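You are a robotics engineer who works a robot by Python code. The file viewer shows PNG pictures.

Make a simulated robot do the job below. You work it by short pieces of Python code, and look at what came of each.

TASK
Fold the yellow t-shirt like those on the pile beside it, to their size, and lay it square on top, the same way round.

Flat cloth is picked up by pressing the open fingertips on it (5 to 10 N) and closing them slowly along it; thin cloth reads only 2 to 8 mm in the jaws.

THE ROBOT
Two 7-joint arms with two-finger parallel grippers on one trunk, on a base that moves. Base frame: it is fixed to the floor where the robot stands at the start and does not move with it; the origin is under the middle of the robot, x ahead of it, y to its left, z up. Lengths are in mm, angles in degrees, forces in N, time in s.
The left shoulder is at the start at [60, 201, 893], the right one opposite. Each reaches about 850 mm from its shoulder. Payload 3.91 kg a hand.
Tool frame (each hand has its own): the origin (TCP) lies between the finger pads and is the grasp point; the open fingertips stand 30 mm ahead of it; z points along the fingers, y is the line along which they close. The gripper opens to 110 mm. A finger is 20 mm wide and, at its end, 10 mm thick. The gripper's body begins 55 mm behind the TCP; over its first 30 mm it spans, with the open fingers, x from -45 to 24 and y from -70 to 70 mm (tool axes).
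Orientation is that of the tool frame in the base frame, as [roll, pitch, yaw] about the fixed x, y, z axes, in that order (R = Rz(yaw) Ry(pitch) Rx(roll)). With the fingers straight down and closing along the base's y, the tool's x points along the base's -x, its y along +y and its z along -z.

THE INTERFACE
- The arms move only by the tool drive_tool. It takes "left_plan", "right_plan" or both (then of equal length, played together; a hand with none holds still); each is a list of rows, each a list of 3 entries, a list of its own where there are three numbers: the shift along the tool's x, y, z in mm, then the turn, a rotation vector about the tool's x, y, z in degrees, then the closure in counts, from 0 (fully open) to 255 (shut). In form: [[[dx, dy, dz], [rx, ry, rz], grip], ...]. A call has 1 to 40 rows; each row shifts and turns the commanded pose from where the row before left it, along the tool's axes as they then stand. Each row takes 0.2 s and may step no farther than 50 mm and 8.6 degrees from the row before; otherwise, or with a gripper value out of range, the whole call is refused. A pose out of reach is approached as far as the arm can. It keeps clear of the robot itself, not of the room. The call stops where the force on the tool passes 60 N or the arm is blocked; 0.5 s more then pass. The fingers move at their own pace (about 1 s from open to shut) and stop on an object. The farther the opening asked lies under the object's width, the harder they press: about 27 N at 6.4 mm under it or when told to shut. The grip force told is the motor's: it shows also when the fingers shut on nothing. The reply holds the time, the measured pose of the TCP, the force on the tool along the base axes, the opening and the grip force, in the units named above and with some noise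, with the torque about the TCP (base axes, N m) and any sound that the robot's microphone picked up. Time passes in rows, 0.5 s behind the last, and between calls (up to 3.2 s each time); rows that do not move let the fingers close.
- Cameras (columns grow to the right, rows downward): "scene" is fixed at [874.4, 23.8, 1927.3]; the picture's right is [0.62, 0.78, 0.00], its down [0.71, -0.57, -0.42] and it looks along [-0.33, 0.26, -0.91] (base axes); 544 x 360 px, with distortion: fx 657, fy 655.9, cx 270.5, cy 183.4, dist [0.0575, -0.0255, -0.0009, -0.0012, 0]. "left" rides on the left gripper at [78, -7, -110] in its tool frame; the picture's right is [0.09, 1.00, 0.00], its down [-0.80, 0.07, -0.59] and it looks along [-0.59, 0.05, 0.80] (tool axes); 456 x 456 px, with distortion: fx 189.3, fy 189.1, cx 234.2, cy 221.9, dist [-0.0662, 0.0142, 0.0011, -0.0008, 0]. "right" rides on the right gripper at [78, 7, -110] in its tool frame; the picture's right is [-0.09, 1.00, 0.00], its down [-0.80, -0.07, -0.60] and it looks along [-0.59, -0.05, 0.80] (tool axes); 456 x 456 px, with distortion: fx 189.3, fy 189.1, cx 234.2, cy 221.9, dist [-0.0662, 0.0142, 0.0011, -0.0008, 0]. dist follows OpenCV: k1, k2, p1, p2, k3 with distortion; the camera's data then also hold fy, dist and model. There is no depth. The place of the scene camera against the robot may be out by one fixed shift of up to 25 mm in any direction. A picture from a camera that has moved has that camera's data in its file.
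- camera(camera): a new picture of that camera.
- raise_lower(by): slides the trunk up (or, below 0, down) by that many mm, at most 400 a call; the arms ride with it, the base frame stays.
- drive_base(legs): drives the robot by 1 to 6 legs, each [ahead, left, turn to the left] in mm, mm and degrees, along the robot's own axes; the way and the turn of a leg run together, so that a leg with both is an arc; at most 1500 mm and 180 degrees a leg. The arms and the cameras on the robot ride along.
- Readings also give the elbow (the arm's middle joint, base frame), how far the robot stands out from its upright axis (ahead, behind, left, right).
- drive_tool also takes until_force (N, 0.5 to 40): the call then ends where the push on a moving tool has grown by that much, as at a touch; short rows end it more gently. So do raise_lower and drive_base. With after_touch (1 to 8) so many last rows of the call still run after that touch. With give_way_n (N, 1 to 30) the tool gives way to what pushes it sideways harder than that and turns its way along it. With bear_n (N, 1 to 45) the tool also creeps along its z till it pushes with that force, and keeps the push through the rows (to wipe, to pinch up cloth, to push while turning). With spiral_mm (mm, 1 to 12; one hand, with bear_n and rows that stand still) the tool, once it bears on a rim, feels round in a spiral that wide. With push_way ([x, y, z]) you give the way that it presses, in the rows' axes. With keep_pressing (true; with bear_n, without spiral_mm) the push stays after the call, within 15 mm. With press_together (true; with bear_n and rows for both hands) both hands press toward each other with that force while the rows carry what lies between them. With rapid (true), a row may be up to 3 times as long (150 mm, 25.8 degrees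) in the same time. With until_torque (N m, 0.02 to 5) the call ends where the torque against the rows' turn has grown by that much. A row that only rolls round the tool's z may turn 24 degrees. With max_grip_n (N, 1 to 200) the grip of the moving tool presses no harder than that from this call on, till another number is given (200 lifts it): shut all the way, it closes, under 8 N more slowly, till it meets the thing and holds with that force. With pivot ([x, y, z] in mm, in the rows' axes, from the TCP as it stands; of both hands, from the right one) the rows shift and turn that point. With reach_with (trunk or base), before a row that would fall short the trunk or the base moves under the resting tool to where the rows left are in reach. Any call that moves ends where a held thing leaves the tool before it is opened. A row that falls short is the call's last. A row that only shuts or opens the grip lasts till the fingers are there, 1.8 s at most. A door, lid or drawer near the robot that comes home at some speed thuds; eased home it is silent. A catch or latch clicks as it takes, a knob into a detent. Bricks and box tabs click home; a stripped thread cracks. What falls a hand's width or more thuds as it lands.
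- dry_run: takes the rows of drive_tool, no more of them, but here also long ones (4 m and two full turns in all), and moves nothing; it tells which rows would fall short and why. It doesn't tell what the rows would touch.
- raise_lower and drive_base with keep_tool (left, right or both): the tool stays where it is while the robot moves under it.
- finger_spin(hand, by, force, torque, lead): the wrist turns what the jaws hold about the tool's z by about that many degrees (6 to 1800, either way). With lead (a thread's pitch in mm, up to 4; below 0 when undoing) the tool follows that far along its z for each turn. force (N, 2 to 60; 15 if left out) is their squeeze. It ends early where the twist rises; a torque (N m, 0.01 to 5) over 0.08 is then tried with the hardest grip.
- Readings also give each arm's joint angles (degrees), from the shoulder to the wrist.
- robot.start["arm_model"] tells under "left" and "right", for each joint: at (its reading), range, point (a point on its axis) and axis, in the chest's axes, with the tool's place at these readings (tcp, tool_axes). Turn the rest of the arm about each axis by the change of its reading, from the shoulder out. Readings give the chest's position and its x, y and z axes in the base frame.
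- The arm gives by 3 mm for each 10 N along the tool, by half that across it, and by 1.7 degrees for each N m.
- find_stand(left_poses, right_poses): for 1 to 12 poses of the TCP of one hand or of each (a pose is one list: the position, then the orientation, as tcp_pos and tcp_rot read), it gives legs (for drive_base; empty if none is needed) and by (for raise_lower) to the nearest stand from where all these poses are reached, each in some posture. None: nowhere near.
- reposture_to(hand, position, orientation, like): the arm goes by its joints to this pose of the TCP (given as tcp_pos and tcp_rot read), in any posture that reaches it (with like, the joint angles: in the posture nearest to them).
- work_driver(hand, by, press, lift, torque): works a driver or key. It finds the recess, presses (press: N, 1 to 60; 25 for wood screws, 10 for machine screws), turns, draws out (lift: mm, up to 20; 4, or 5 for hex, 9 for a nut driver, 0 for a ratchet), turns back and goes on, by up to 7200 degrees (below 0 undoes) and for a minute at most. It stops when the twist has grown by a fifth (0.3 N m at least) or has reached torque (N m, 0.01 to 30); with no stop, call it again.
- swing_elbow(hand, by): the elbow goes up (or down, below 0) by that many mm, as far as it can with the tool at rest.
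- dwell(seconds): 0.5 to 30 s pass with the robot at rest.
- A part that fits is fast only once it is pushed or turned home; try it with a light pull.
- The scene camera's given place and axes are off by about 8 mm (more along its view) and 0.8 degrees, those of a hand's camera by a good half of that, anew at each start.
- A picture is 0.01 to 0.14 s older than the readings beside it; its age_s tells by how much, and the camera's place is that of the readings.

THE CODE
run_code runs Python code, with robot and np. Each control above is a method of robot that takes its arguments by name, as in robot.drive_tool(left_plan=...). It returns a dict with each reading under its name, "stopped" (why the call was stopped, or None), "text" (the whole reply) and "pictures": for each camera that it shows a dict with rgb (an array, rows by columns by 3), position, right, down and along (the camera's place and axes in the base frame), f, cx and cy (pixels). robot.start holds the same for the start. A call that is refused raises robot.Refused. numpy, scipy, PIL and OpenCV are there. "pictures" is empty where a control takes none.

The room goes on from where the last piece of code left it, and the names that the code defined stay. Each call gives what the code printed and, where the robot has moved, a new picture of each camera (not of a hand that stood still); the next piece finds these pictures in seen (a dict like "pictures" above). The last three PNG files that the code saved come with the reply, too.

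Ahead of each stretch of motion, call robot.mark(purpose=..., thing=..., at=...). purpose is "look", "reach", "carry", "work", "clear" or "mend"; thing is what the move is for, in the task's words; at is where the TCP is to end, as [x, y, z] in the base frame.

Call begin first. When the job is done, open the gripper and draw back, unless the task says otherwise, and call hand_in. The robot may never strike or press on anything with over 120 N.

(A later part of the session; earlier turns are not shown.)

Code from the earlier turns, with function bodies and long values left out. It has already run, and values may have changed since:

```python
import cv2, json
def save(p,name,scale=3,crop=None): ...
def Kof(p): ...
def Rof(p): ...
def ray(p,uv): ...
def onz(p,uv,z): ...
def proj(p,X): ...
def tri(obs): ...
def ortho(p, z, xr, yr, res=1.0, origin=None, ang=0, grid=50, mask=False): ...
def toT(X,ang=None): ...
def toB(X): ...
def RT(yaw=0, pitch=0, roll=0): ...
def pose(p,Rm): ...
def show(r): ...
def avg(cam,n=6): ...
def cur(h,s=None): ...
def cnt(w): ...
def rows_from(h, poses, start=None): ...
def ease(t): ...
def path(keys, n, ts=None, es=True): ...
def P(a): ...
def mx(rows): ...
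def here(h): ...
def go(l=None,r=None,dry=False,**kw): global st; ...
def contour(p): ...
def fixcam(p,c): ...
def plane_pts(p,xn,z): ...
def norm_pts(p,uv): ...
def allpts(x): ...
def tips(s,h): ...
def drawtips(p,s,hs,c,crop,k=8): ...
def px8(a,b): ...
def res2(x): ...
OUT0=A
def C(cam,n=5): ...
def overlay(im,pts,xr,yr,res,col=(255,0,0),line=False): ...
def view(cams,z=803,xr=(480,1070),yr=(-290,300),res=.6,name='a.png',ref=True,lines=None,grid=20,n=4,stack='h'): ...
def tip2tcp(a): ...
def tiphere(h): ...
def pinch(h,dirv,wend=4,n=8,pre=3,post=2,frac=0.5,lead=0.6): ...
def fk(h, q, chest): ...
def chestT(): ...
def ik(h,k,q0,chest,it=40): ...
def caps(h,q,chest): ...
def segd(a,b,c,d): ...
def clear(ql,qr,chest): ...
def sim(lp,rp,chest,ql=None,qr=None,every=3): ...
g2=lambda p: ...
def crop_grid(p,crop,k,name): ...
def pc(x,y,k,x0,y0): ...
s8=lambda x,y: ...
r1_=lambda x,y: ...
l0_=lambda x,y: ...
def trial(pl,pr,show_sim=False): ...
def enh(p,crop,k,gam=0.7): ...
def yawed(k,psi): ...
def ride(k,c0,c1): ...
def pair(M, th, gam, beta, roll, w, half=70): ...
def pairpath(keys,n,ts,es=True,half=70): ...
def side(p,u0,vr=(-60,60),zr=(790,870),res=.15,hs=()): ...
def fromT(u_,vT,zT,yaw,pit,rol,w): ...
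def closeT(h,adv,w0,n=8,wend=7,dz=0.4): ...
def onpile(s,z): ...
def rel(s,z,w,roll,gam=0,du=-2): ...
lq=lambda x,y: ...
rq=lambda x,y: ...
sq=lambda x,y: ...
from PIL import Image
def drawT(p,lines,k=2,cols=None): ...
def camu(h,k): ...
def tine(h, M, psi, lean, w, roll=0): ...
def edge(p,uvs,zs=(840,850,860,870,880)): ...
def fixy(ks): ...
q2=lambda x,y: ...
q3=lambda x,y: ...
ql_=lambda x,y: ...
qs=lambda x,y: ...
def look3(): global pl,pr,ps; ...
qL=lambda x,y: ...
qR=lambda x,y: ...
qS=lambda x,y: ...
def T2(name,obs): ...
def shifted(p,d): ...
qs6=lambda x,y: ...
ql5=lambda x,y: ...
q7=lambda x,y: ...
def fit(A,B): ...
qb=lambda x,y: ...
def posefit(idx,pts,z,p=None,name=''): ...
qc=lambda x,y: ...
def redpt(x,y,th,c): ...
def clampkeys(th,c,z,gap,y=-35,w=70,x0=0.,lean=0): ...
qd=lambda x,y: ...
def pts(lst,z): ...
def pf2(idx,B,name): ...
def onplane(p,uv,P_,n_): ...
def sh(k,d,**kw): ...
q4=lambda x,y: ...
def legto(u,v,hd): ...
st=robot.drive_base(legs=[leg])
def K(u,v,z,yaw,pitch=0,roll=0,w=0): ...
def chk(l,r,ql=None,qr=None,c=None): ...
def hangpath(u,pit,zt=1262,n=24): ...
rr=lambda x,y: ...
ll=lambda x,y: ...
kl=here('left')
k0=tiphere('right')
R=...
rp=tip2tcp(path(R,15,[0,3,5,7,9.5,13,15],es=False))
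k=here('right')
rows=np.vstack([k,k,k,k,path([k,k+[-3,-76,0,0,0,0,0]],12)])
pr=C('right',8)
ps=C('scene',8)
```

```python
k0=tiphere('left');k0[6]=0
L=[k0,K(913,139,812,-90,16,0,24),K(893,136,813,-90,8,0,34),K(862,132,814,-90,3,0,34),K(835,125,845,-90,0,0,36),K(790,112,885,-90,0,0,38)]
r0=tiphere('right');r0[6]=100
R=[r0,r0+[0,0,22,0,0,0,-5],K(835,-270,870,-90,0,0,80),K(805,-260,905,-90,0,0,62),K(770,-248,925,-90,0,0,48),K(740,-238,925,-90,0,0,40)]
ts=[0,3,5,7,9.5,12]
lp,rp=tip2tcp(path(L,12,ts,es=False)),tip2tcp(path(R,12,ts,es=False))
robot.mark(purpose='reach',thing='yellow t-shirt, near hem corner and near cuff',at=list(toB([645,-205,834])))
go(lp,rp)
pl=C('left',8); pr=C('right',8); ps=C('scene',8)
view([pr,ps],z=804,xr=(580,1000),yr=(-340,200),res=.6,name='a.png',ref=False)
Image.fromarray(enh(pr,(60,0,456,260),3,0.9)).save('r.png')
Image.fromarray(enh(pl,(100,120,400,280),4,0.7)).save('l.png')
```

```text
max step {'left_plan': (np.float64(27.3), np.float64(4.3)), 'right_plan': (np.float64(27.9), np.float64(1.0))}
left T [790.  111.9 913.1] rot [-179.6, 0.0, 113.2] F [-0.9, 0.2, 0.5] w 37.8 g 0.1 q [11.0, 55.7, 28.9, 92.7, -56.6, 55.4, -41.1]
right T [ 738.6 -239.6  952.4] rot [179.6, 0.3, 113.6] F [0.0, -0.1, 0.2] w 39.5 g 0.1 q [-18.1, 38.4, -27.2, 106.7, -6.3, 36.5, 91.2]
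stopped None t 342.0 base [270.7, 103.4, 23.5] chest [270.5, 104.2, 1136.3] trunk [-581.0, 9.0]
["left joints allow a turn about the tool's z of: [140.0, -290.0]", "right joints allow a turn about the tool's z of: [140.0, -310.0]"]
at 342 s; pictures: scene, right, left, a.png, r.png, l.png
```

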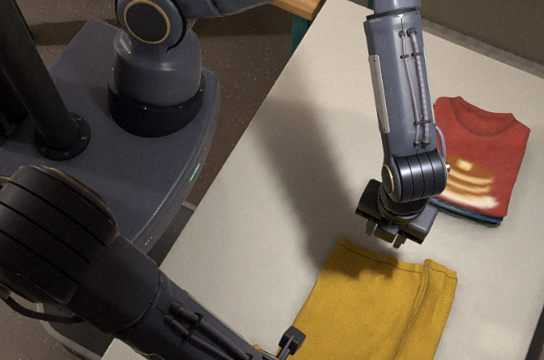

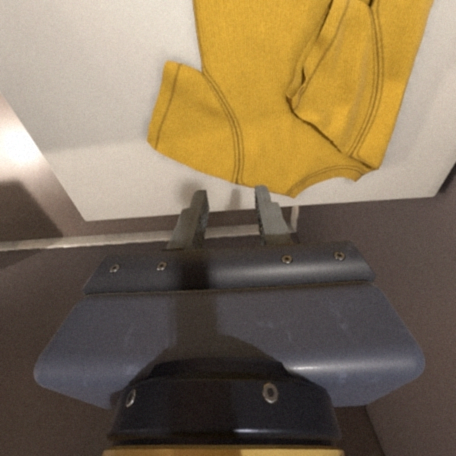

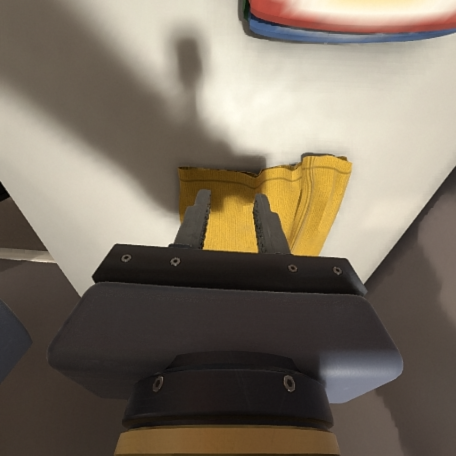

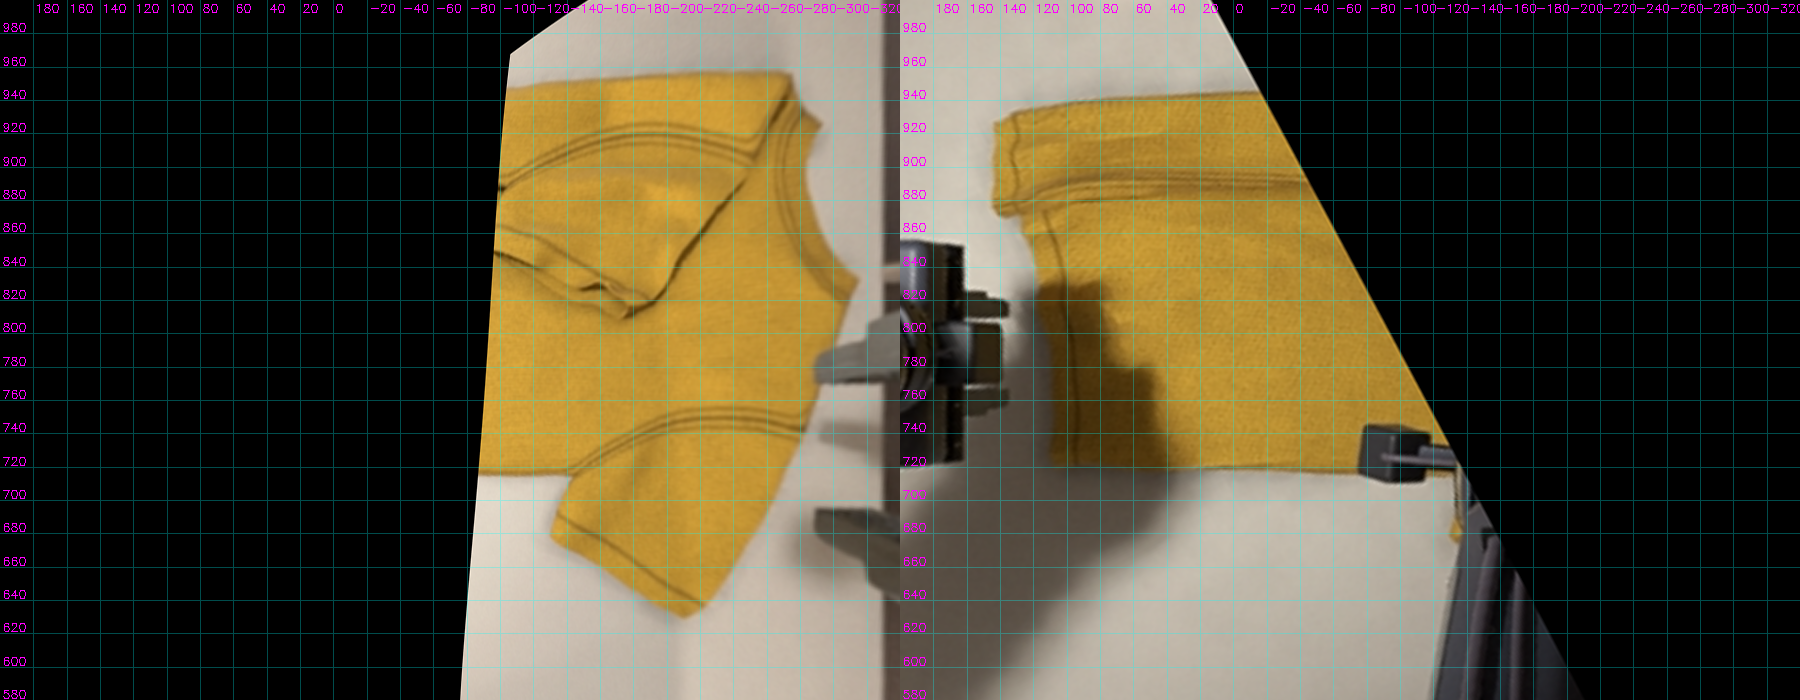

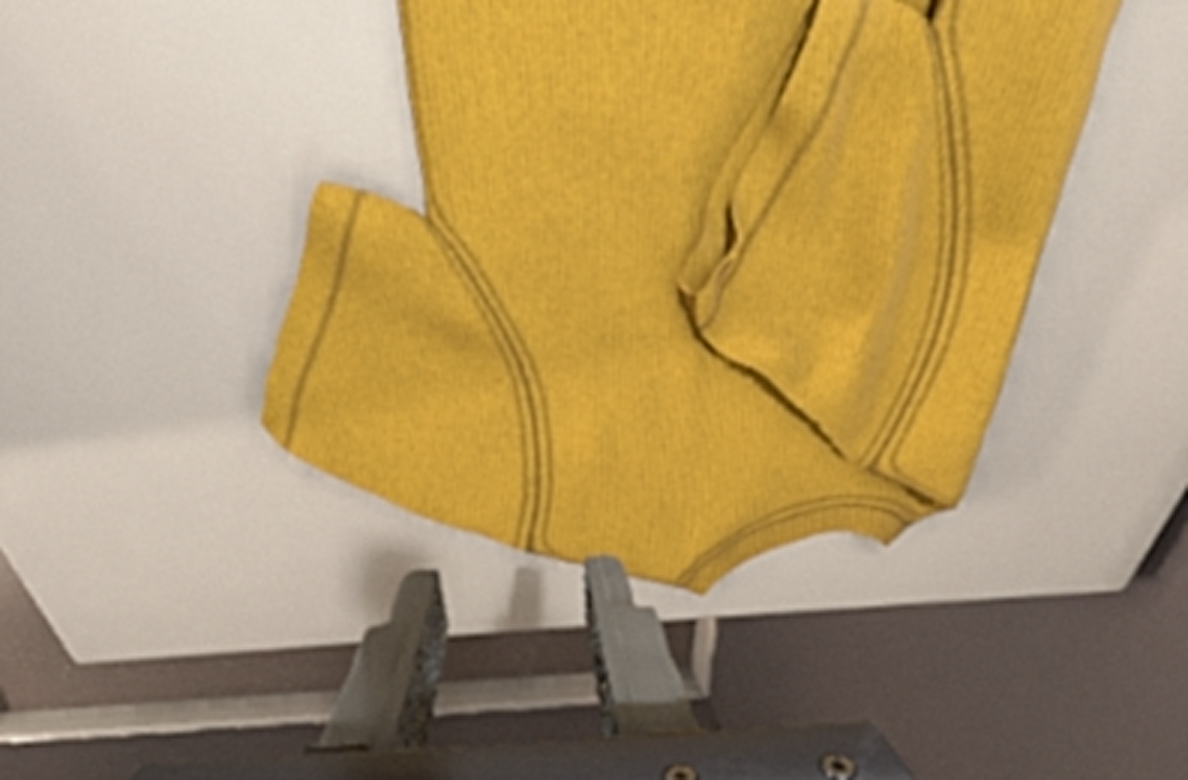

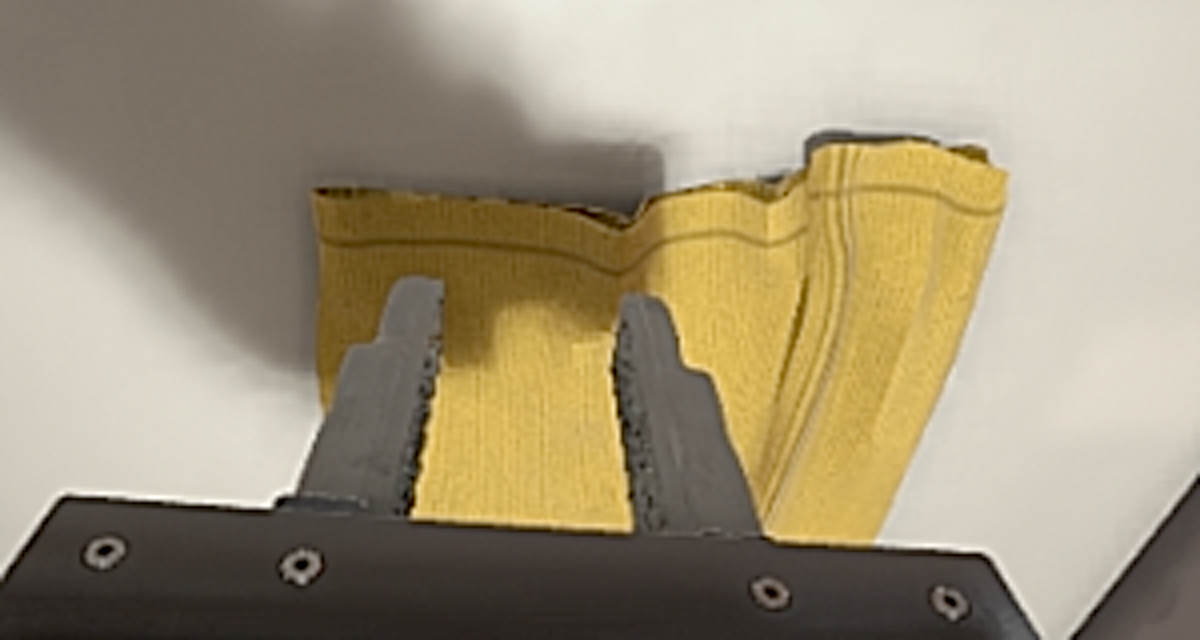

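```python
import matplotlib
print(OUT0.shape, OUT0.min(0), OUT0.max(0))
ap=cv2.approxPolyDP(OUT0[:,:2].astype(np.float32).reshape(-1,1,2),3,True)[:,0]
print(ap.round())
view([pl,ps],z=804,xr=(690,980),yr=(-40,180),res=.3,name='a.png',ref=False)
view([pr],z=804,xr=(600,980),yr=(-335,-60),res=.35,name='b.png',ref=False)
```

```text
Traceback (most recent call last):
  File "code134", line 1, in <module>
    import matplotlib
ModuleNotFoundError: No module named 'matplotlib'
at 342 s; pictures: none, as the robot has not moved
```

```python
print(OUT0.shape, OUT0.min(0), OUT0.max(0))
ap=cv2.approxPolyDP(OUT0[:,:2].astype(np.float32).reshape(-1,1,2),2,True)[:,0]
print(ap.round().tolist())
view([pl,ps],z=804,xr=(690,980),yr=(-40,180),res=.3,name='a.png',ref=False)
view([pr],z=804,xr=(600,980),yr=(-335,-60),res=.35,name='b.png',ref=False)
```

```text
(2309, 2) [ 513.27966839 -257.3270239 ] [1028.86060225  193.3300902 ]
[[516.0, 87.0], [513.0, 80.0], [568.0, -7.0], [602.0, 6.0], [605.0, 2.0], [607.0, -190.0], [937.0, -12.0], [939.0, 6.0], [957.0, -0.0], [991.0, 19.0], [1028.0, 79.0], [1028.0, 84.0], [1022.0, 92.0], [942.0, 138.0], [843.0, 179.0], [824.0, 192.0], [797.0, 180.0], [768.0, 178.0], [741.0, 181.0], [717.0, 192.0], [700.0, 179.0], [628.0, 151.0], [549.0, 109.0], [514.0, 78.0], [568.0, -6.0], [576.0, -6.0], [598.0, 5.0], [604.0, 4.0], [606.0, -51.0], [727.0, -195.0], [879.0, 163.0], [822.0, 188.0], [793.0, 179.0], [769.0, 178.0], [744.0, 180.0], [720.0, 190.0], [714.0, 190.0], [698.0, 178.0], [626.0, 150.0], [593.0, 134.0], [525.0, 94.0], [514.0, 83.0], [584.0, -0.0], [603.0, 8.0], [605.0, 5.0], [607.0, -115.0], [836.0, -257.0], [924.0, -257.0], [932.0, -254.0], [934.0, -239.0], [935.0, 1.0], [937.0, 5.0], [958.0, 1.0], [784.0, 179.0], [749.0, 180.0], [717.0, 192.0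], [695.0, 177.0], [613.0, 145.0], [563.0, 116.0], [718.0, 193.0], [706.0, 182.0], [628.0, 151.0], [590.0, 132.0], [526.0, 94.0], [514.0, 83.0], [568.0, -8.0], [572.0, -9.0], [587.0, -1.0], [804.0, -110.0], [817.0, -123.0], [932.0, -94.0], [932.0, -51.0], [737.0, 183.0], [720.0, 193.0], [607.0, -121.0], [607.0, -249.0], [610.0, -253.0], [620.0, -257.0], [684.0, -257.0], [608.0, -115.0], [607.0, -118.0], [515.0, 79.0], [567.0, -3.0], [573.0, -6.0], [601.0, 5.0], [605.0, 4.0], [607.0, -53.0], [672.0, 167.0], [602.0, 138.0], [527.0, 95.0], [515.0, 83.0], [573.0, -7.0], [580.0, -1.0], [603.0, 7.0], [606.0, 3.0], [608.0, -253.0], [619.0, -257.0], [870.0, -255.0], [933.0, -164.0], [935.0, -2.0], [937.0, 3.0], [942.0, 5.0], [961.0, 1.0], [955.0, 130.0], [927.0, 145.0], [841.0, 179.0], [832.0, 186.0], [789.0, 179.0], [764.0, 178.0], [738.0, 182.0], [719.0, 191.0], [695.0, 177.0], [613.0, 144.0], [552.0, 110.0], [620.0, -256.0], [906.0, -256.0], [935.0, -231.0], [932.0, -80.0], [607.0, -233.0], [608.0, -256.0], [619.0, -256.0], [548.0, 108.0]]
at 342 s; pictures: a.png, b.png
```

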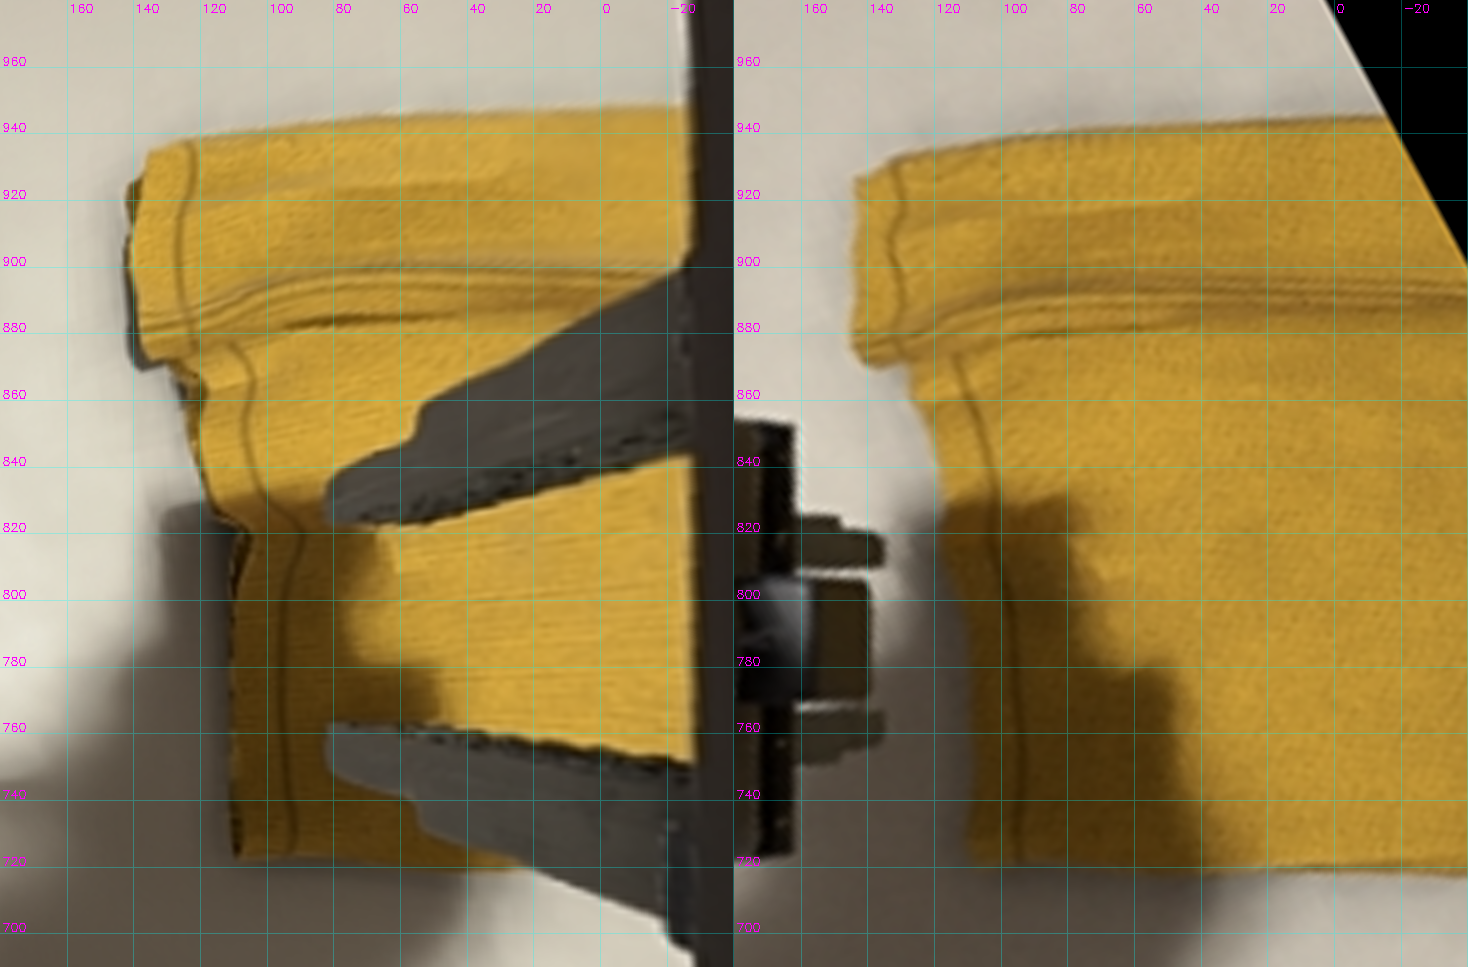

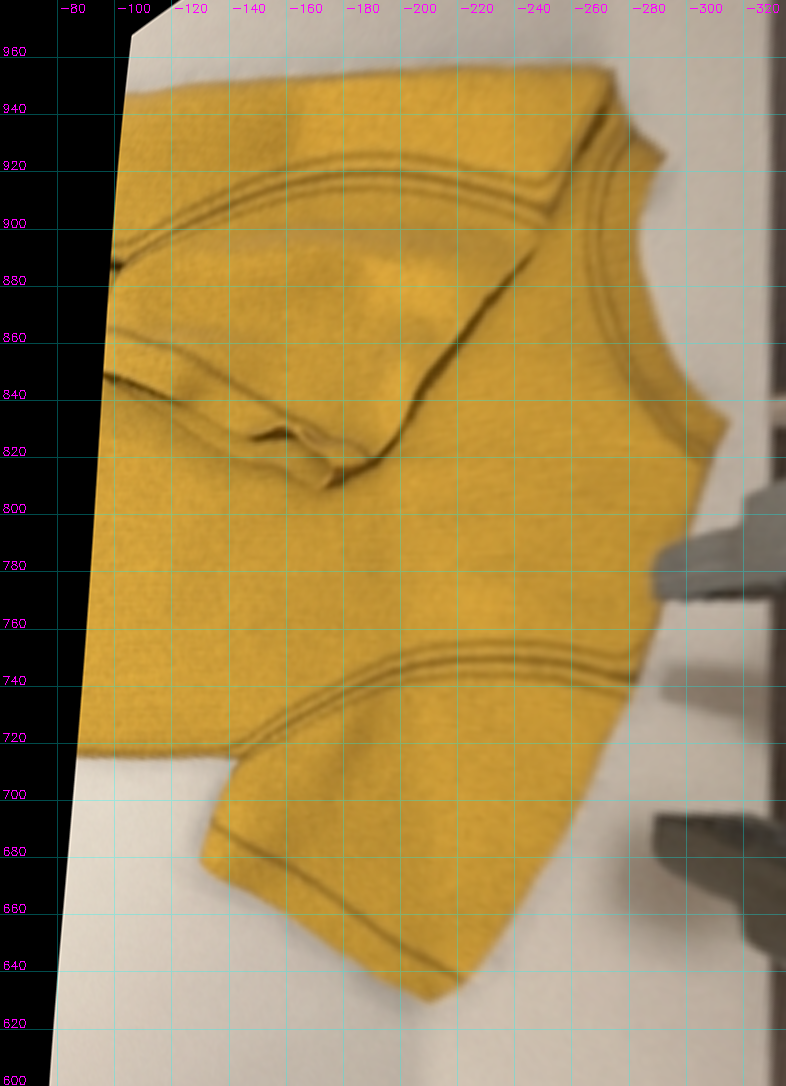

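```python
kl=here('left');kr=here('right')
lp=path([kl,K(745,100,870,-90,0,0,35),K(738,98,836,-90,0,0,35)],8,[0,2,3])
rp=path([kr,K(662,-210,880,-90,0,0,38),K(652,-207,836,-90,0,0,38)],8,[0,2,3])
go(lp,rp)
pl=C('left',6); pr=C('right',6)
Image.fromarray(np.hstack([enh(pl,(140,120,330,260),4,0.7),enh(pr,(140,120,330,260),4,0.8)])).save('l.png')
```

```text
max step {'left_plan': (np.float64(15.2), np.float64(0.4)), 'right_plan': (np.float64(25.7), np.float64(0.6))}
left T [738.8  98.1 836. ] rot [180.0, 0.1, 113.2] F [-0.9, 0.4, 0.6] w 35.0 g 0.1 q [8.7, 61.8, 21.6, 101.6, -68.0, 42.6, -26.7]
right T [ 652.  -207.1  835.8] rot [179.9, -0.2, 113.0] F [0.2, 0.1, 0.3] w 39.5 g 0.1 q [-15.9, 53.5, -24.4, 121.9, -3.5, 7.2, 94.4]
stopped None t 344.0 base [270.7, 103.4, 23.5] chest [270.5, 104.3, 1136.8] trunk [-581.0, 9.0]
["left joints allow a turn about the tool's z of: [150.0, -300.0]", "right joints allow a turn about the tool's z of: [150.0, -330.0]"]
at 344 s; pictures: scene, right, left, l.png
```

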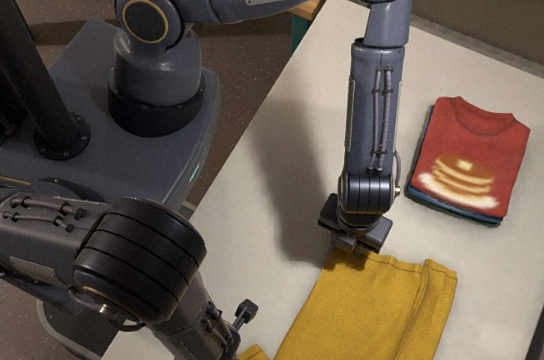

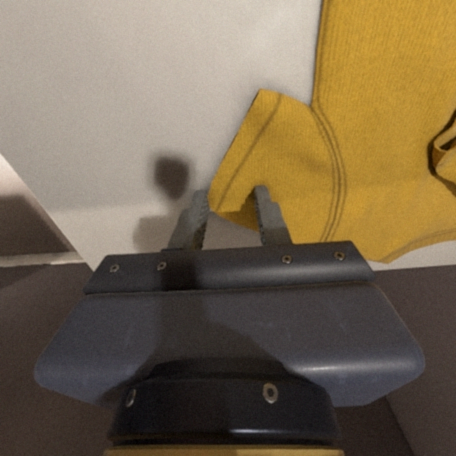

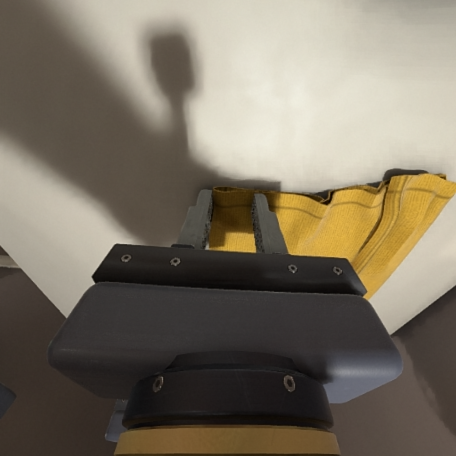

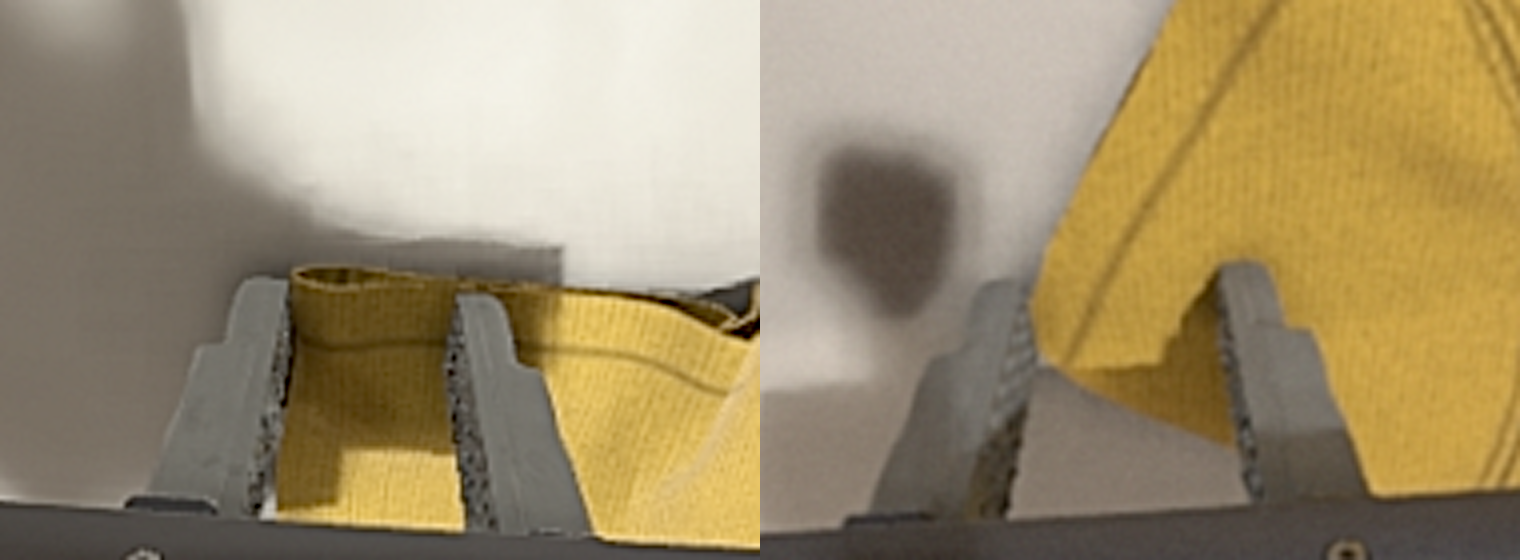

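```python
lp=pinch('left',[0,0],n=7,pre=3,post=3);rp=pinch('right',[0,0],n=7,pre=3,post=3)
go(lp,rp,bear_n=6)
kl=here('left');kr=here('right');kl[6]=kr[6]=0
lp=path([kl,kl+[-10,6,9,0,0,0,0],kl+[-42,24,11,0,0,0,0]],7,[0,1,3]);rp=path([kr,kr+[-8,6,9,0,0,0,0],kr+[-38,22,11,0,0,0,0]],7,[0,1,3])
robot.mark(purpose='work',thing='yellow t-shirt, draw the body straight',at=list(toB(lp[-1,:3])))
d=go(lp,rp,dry=True)
if 'every row' in d['text']: go(lp,rp)
pl=C('left',8); pr=C('right',8); ps=C('scene',8)
view([pr,ps],z=804,xr=(580,1000),yr=(-340,200),res=.6,name='a.png',ref=False)
Image.fromarray(np.hstack([enh(pl,(156,100,456,280),3,0.7),enh(pr,(156,80,456,260),3,0.8)])).save('l.png')
```

```text
max step {'left_plan': (np.float64(0.0), np.float64(0.1)), 'right_plan': (np.float64(0.0), np.float64(0.4))}
left T [738.7  98.5 832.6] rot [179.7, -0.1, 113.3] F [-0.2, -0.5, 4.1] w 3.6 g 27.0 q [8.3, 62.1, 20.8, 101.6, -68.6, 41.9, -26.0]
right T [ 652.4 -206.6  832. ] rot [179.9, 0.2, 113.4] F [-0.9, 0.2, 9.4] w 3.4 g 26.8 q [-16.2, 54.6, -24.7, 121.4, -3.1, 7.0, 94.2]
stopped None t 349.6 base [270.7, 103.4, 23.5] chest [270.0, 104.0, 1136.8] trunk [-581.0, 9.0]
["left joints allow a turn about the tool's z of: [150.0, -300.0]", "right joints allow a turn about the tool's z of: [150.0, -330.0]"]
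max step {'left_plan': (np.float64(9.7), np.float64(0.3)), 'right_plan': (np.float64(9.0), np.float64(0.2))}
every row is in reach
max step {'left_plan': (np.float64(9.7), np.float64(0.3)), 'right_plan': (np.float64(9.0), np.float64(0.2))}
left T [696.1 122.2 841. ] rot [-179.9, 0.1, 113.3] F [-0.4, 0.5, 0.3] w 3.4 g 26.9 q [9.8, 56.7, 18.4, 111.8, -72.2, 37.3, -21.4]
right T [ 613.7 -184.4  841.3] rot [-179.6, -0.2, 113.5] F [0.1, 0.2, 0.0] w 3.4 g 27.1 q [-21.4, 53.7, -24.7, 128.8, -0.6, 2.6, 96.2]
stopped None t 351.5 base [270.7, 103.4, 23.5] chest [270.2, 104.3, 1136.7] trunk [-581.0, 9.0]
["left joints allow a turn about the tool's z of: [150.0, -310.0]", "right joints allow a turn about the tool's z of: [150.0, -340.0]"]
at 351 s; pictures: scene, right, left, a.png, l.png
```

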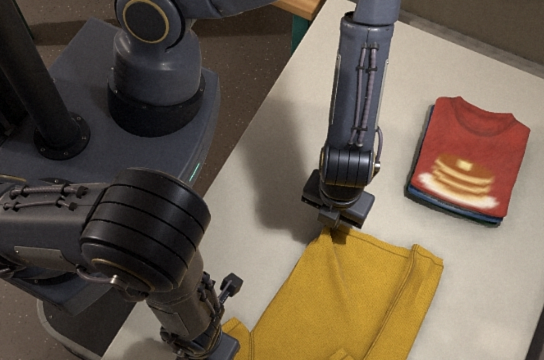

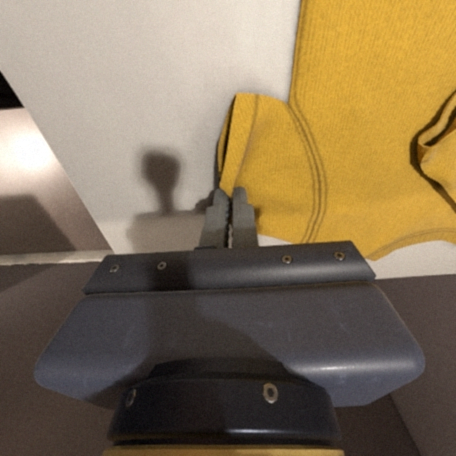

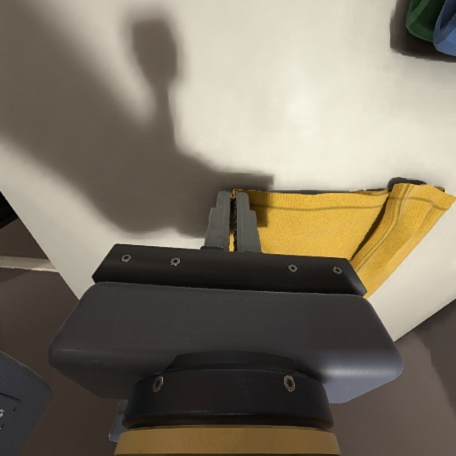

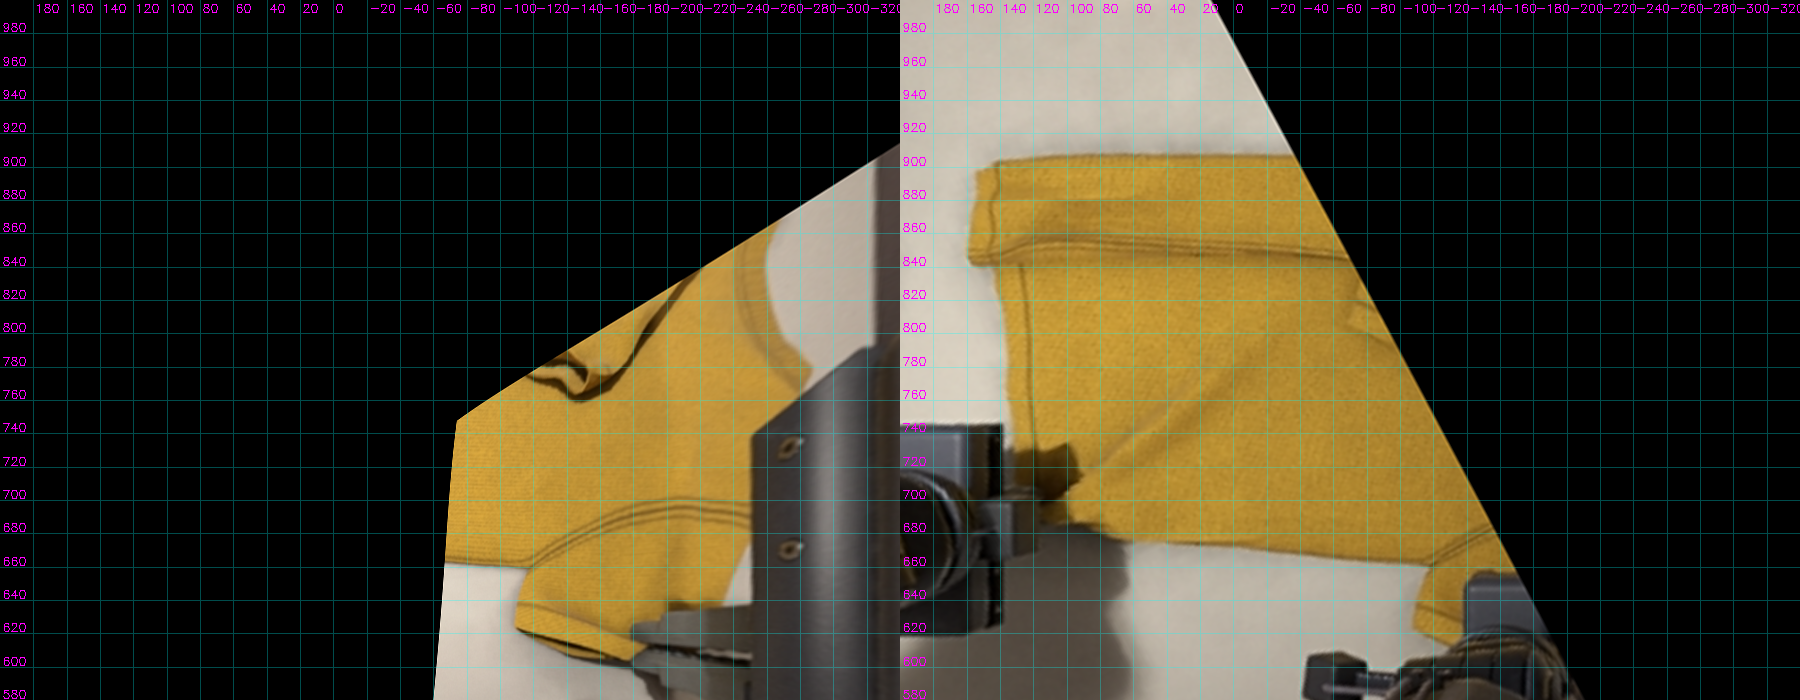

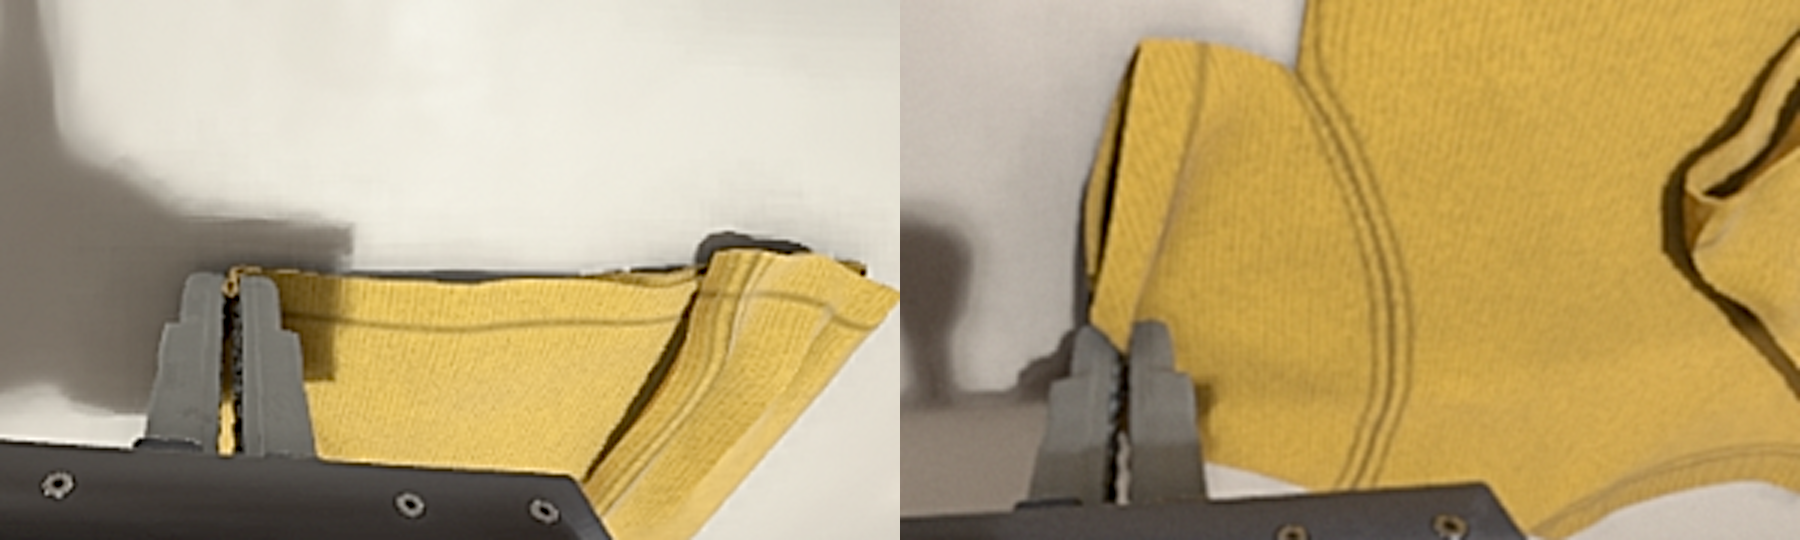

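```python
def arc(t0,u1,z1,H,pit,n,v1=None):
    a=np.pi*ease(np.arange(1,n+1)/n);f=(1-np.cos(a))/2
    o=np.tile(t0,(n,1));o[:,0]=t0[0]+(u1-t0[0])*f;o[:,2]=t0[2]+(z1-t0[2])*f+H*np.sin(a);o[:,4]=t0[4]+(pit-t0[4])*f;o[:,6]=0
    if v1 is not None:o[:,1]=t0[1]+(v1-t0[1])*f
    return tip2tcp(o)
lp=arc(tiphere('left'),774,812,28,-15,16);rp=arc(tiphere('right'),860,818,100,-15,16)
sim(lp,rp,chestT(),every=5)
d=go(lp,rp,dry=True)
if 'every row' in d['text']:
    robot.mark(purpose='work',thing='yellow t-shirt, fold the near side in',at=list(toB(rp[-1,:3])))
    go(lp,rp)
    pl=C('left',8); pr=C('right',8); ps=C('scene',8)
    view([pr,ps],z=808,xr=(660,980),yr=(-320,200),res=.6,name='a.png',ref=False)
    Image.fromarray(np.hstack([enh(pl,(120,100,420,280),3,0.7),enh(pr,(40,0,340,260),3,0.8)[:540]])).save('l.png')
```

```text
0 err 0 0 (167, 'body', 'cam') [ 10  57  19 112 -72  38 -22] [-23  52 -26 129   0   4  97]
5 err 0 0 (146, 'wrist', 'cam') [ 12  56  24 105 -61  47 -34] [-28  42 -29 116  -1  32  96]
10 err 0 0 (147, 'wrist', 'cam') [ 13  65  28  86 -51  62 -48] [-16  61 -25  73   2  63  92]
15 err 0 0 (166, 'wrist', 'cam') [ 13  70  27  79 -50  65 -52] [ -9  76 -23  54   3  68  91]
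max step {'left_plan': (np.float64(10.8), np.float64(1.9)), 'right_plan': (np.float64(32.2), np.float64(1.9))}
every row is in reach
max step {'left_plan': (np.float64(10.8), np.float64(1.9)), 'right_plan': (np.float64(32.2), np.float64(1.9))}
left T [782.  123.2 840.9] rot [-164.9, 0.1, 113.7] F [-0.5, 0.7, 1.4] w 3.4 g 26.8 q [12.9, 68.9, 26.5, 79.6, -49.8, 64.2, -51.3]
right T [ 867.5 -184.9  846.8] rot [-165.2, 0.2, 113.3] F [0.0, 0.2, 0.4] w 3.4 g 26.8 q [-9.7, 75.3, -23.4, 54.7, 3.4, 67.0, 91.2]
stopped None t 355.2 base [270.6, 103.4, 23.5] chest [271.0, 104.6, 1137.7] trunk [-581.0, 9.0]
["left joints allow a turn about the tool's z of: [130.0, -290.0]", "right joints allow a turn about the tool's z of: [90.0, -290.0]"]
at 358 s; pictures: scene, right, left, a.png, l.png
```

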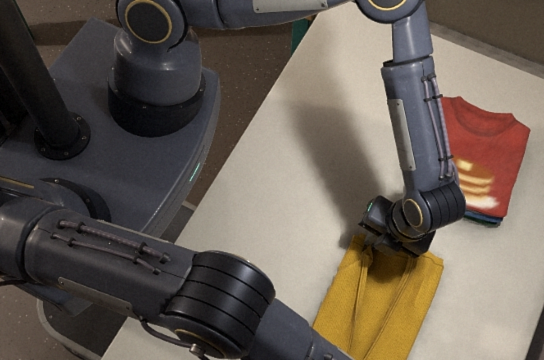

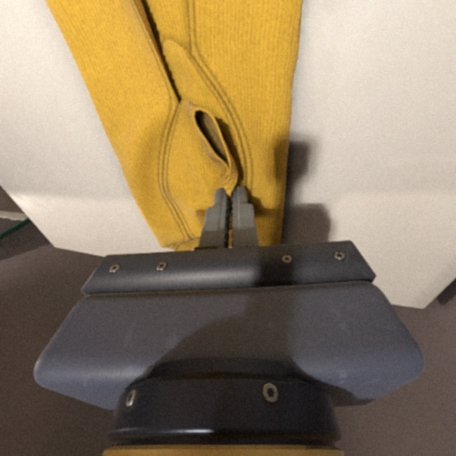

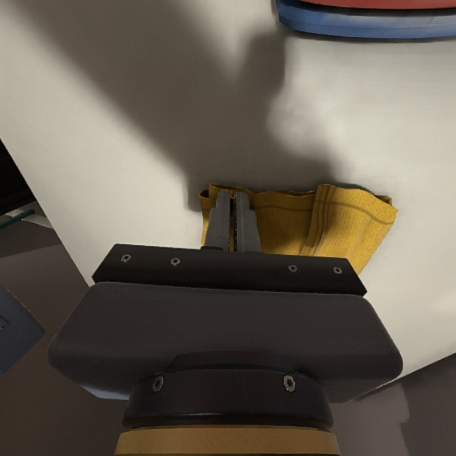

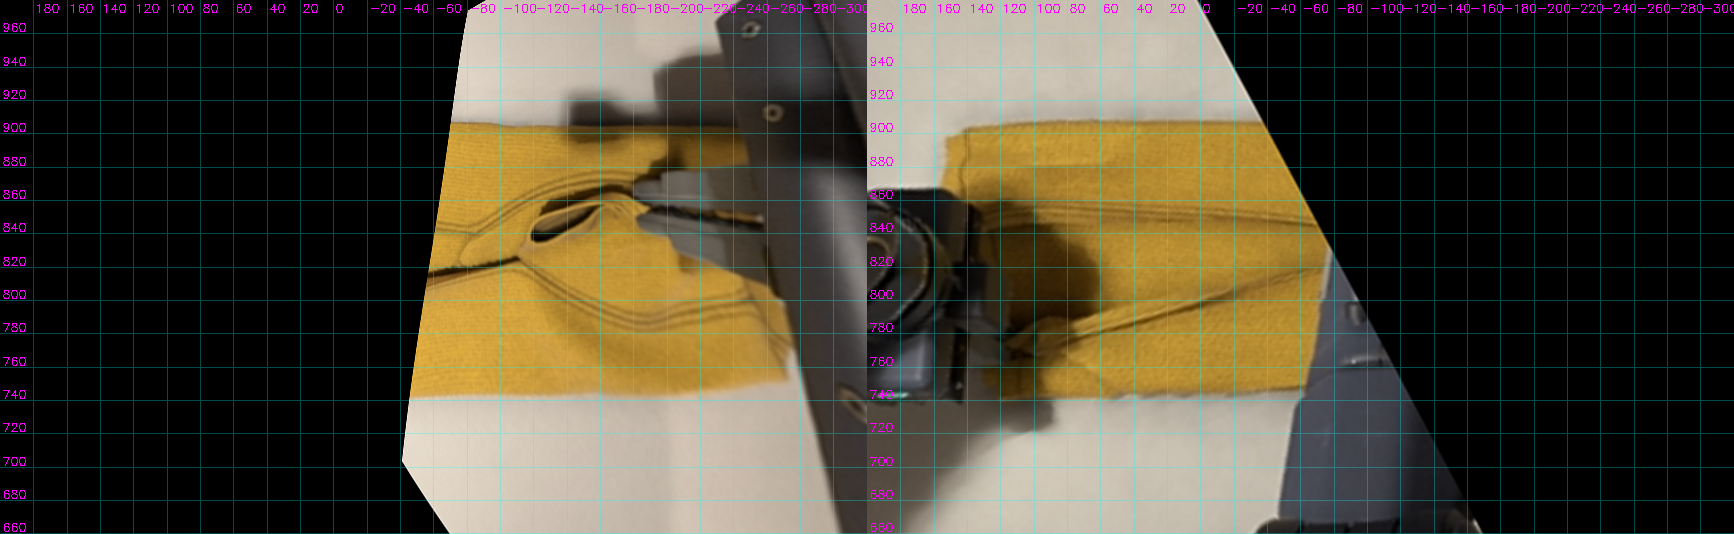

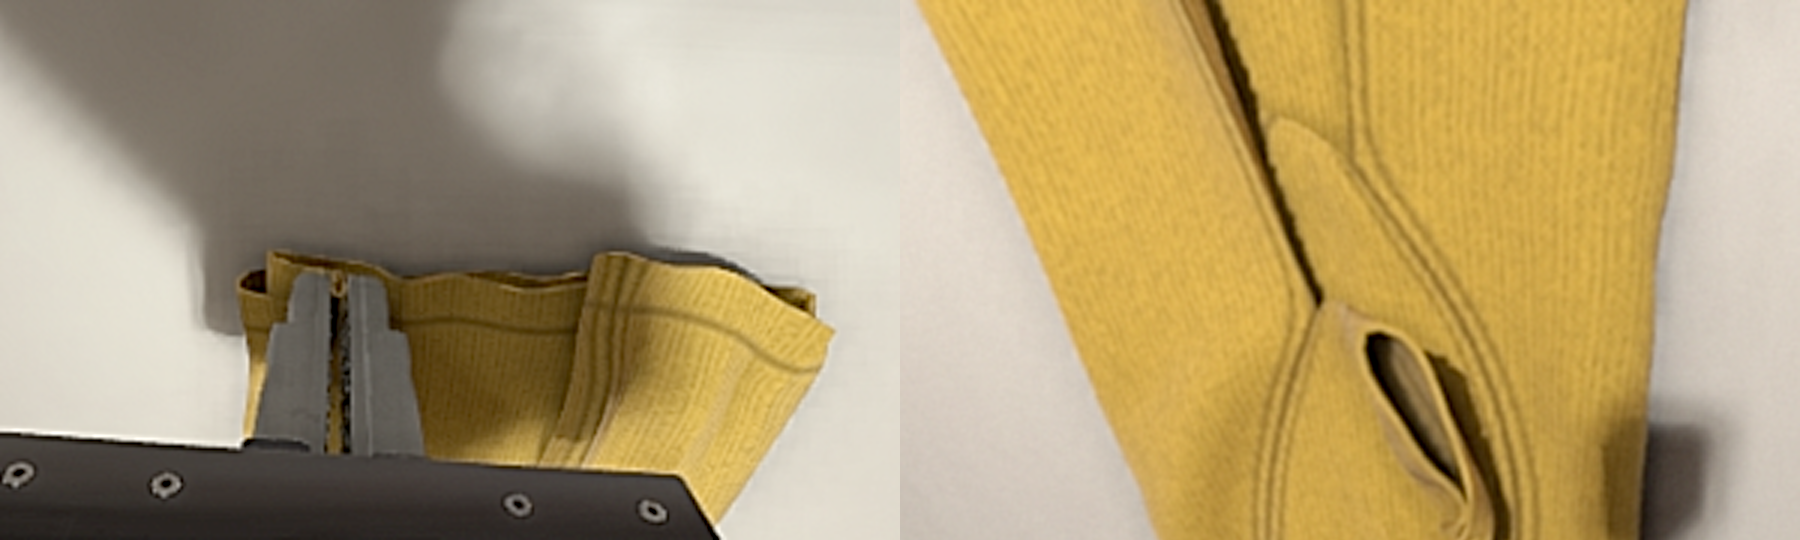

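```python
c=np.array([377,-12,1137,0.])
def hf(n=20,beta=12,u=826,half=61):
    keys=[[u,-248,803,0,0,beta,0,0],[u,-215,900,0,0,beta,0,0],[u,-70,985,0,0,beta,-5,0],[u,70,915,0,0,beta,-12,0],[u,105,822,0,0,beta,-15,0]]
    l,r=pairpath(keys,n,[0,1,2.6,4.2,5.2],half=half);return tip2tcp(l),tip2tcp(r)
for beta in (10,15):
    l,r=hf(beta=beta)
    l0=path([K(870,120,900,-90),K(890,-100,900,-150),l[0]],10);r0=path([K(900,-185,900,-90),K(780,-230,900,-30),r[0]],10)
    print('beta',beta);q=sim(l0,r0,c,every=3);sim(l,r,c,*q,every=4)
print(st['stands out'])
```

```text
beta 10
0 err 0 0 (144, 'body', 'cam') [  9  58  27  93 -58  53 -45] [-19  55 -26  92   2  38  87]
3 err 0 0 (72, 'wrist', 'wrist') [ -1  69  33  81 -61  61 -68] [-15  46 -22 108  -9  29  65]
6 err 0 0 (24, 'wrist', 'wrist') [ -16   86   39   55  -61   72 -100] [ -9  41 -17 118 -24  22  40]
9 err 66 0 (-9, 'fore', 'wrist') [ -41  113   47    2  -55   92 -143] [-13  51 -29 124 -38  -4  32]
0 err 66 0 (-9, 'fore', 'wrist') [ -41  113   47    2  -55   92 -143] [-13  51 -29 124 -38  -4  32]
4 err 0 0 (54, 'fore', 'wrist') [ -29   95   46   24  -56   90 -130] [-19  34 -23 127 -36  13  33]
8 err 0 0 (63, 'fore', 'wrist') [  -9   74   49   58  -54   87 -125] [-42  31 -19 120 -29  35  48]
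12 err 0 0 (50, 'fore', 'wrist') [  13   66   52   77  -54   78 -133] [-55  50 -14 103 -25  44  62]
16 err 0 0 (40, 'fore', 'wrist') [  25   70   50   81  -57   69 -142] [-58  69 -13  89 -24  45  68]
19 err 0 0 (39, 'fore', 'wrist') [  28   75   47   79  -60   65 -145] [-58  78 -13  84 -23  44  70]
beta 15
0 err 0 0 (144, 'body', 'cam') [  9  58  27  93 -58  53 -45] [-19  55 -26  92   2  38  87]
3 err 0 0 (72, 'wrist', 'wrist') [ -1  69  33  81 -61  61 -68] [-15  46 -22 107  -9  29  65]
6 err 0 0 (30, 'wrist', 'wrist') [ -16   86   40   54  -61   73 -101] [ -9  41 -18 118 -24  21  41]
9 err 125 0 (-19, 'fore', 'wrist') [ -43  116   49    2  -53   99 -149] [-19  54 -36 128 -36 -16  33]
0 err 125 0 (-19, 'fore', 'wrist') [ -43  116   48    2  -53   99 -149] [-19  54 -36 128 -36 -16  33]
4 err 12 0 (40, 'fore', 'wrist') [ -36  103   47    2  -54  101 -141] [-27  36 -32 131 -37   3  36]
8 err 0 0 (88, 'fore', 'wrist') [ -10   77   50   51  -52   92 -128] [-53  32 -30 124 -28  27  49]
12 err 0 0 (74, 'fore', 'wrist') [  12   69   53   71  -52   83 -136] [-63  51 -23 107 -22  37  62]
16 err 0 0 (62, 'fore', 'wrist') [  24   72   51   75  -55   76 -145] [-65  70 -20  92 -19  40  67]
19 err 0 0 (61, 'fore', 'wrist') [  27   77   48   73  -57   72 -148] [-65  79 -20  87 -19  38  70]
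[680.0, 290.0, 390.0, 290.0]
at 358 s; pictures: none, as the robot has not moved
```

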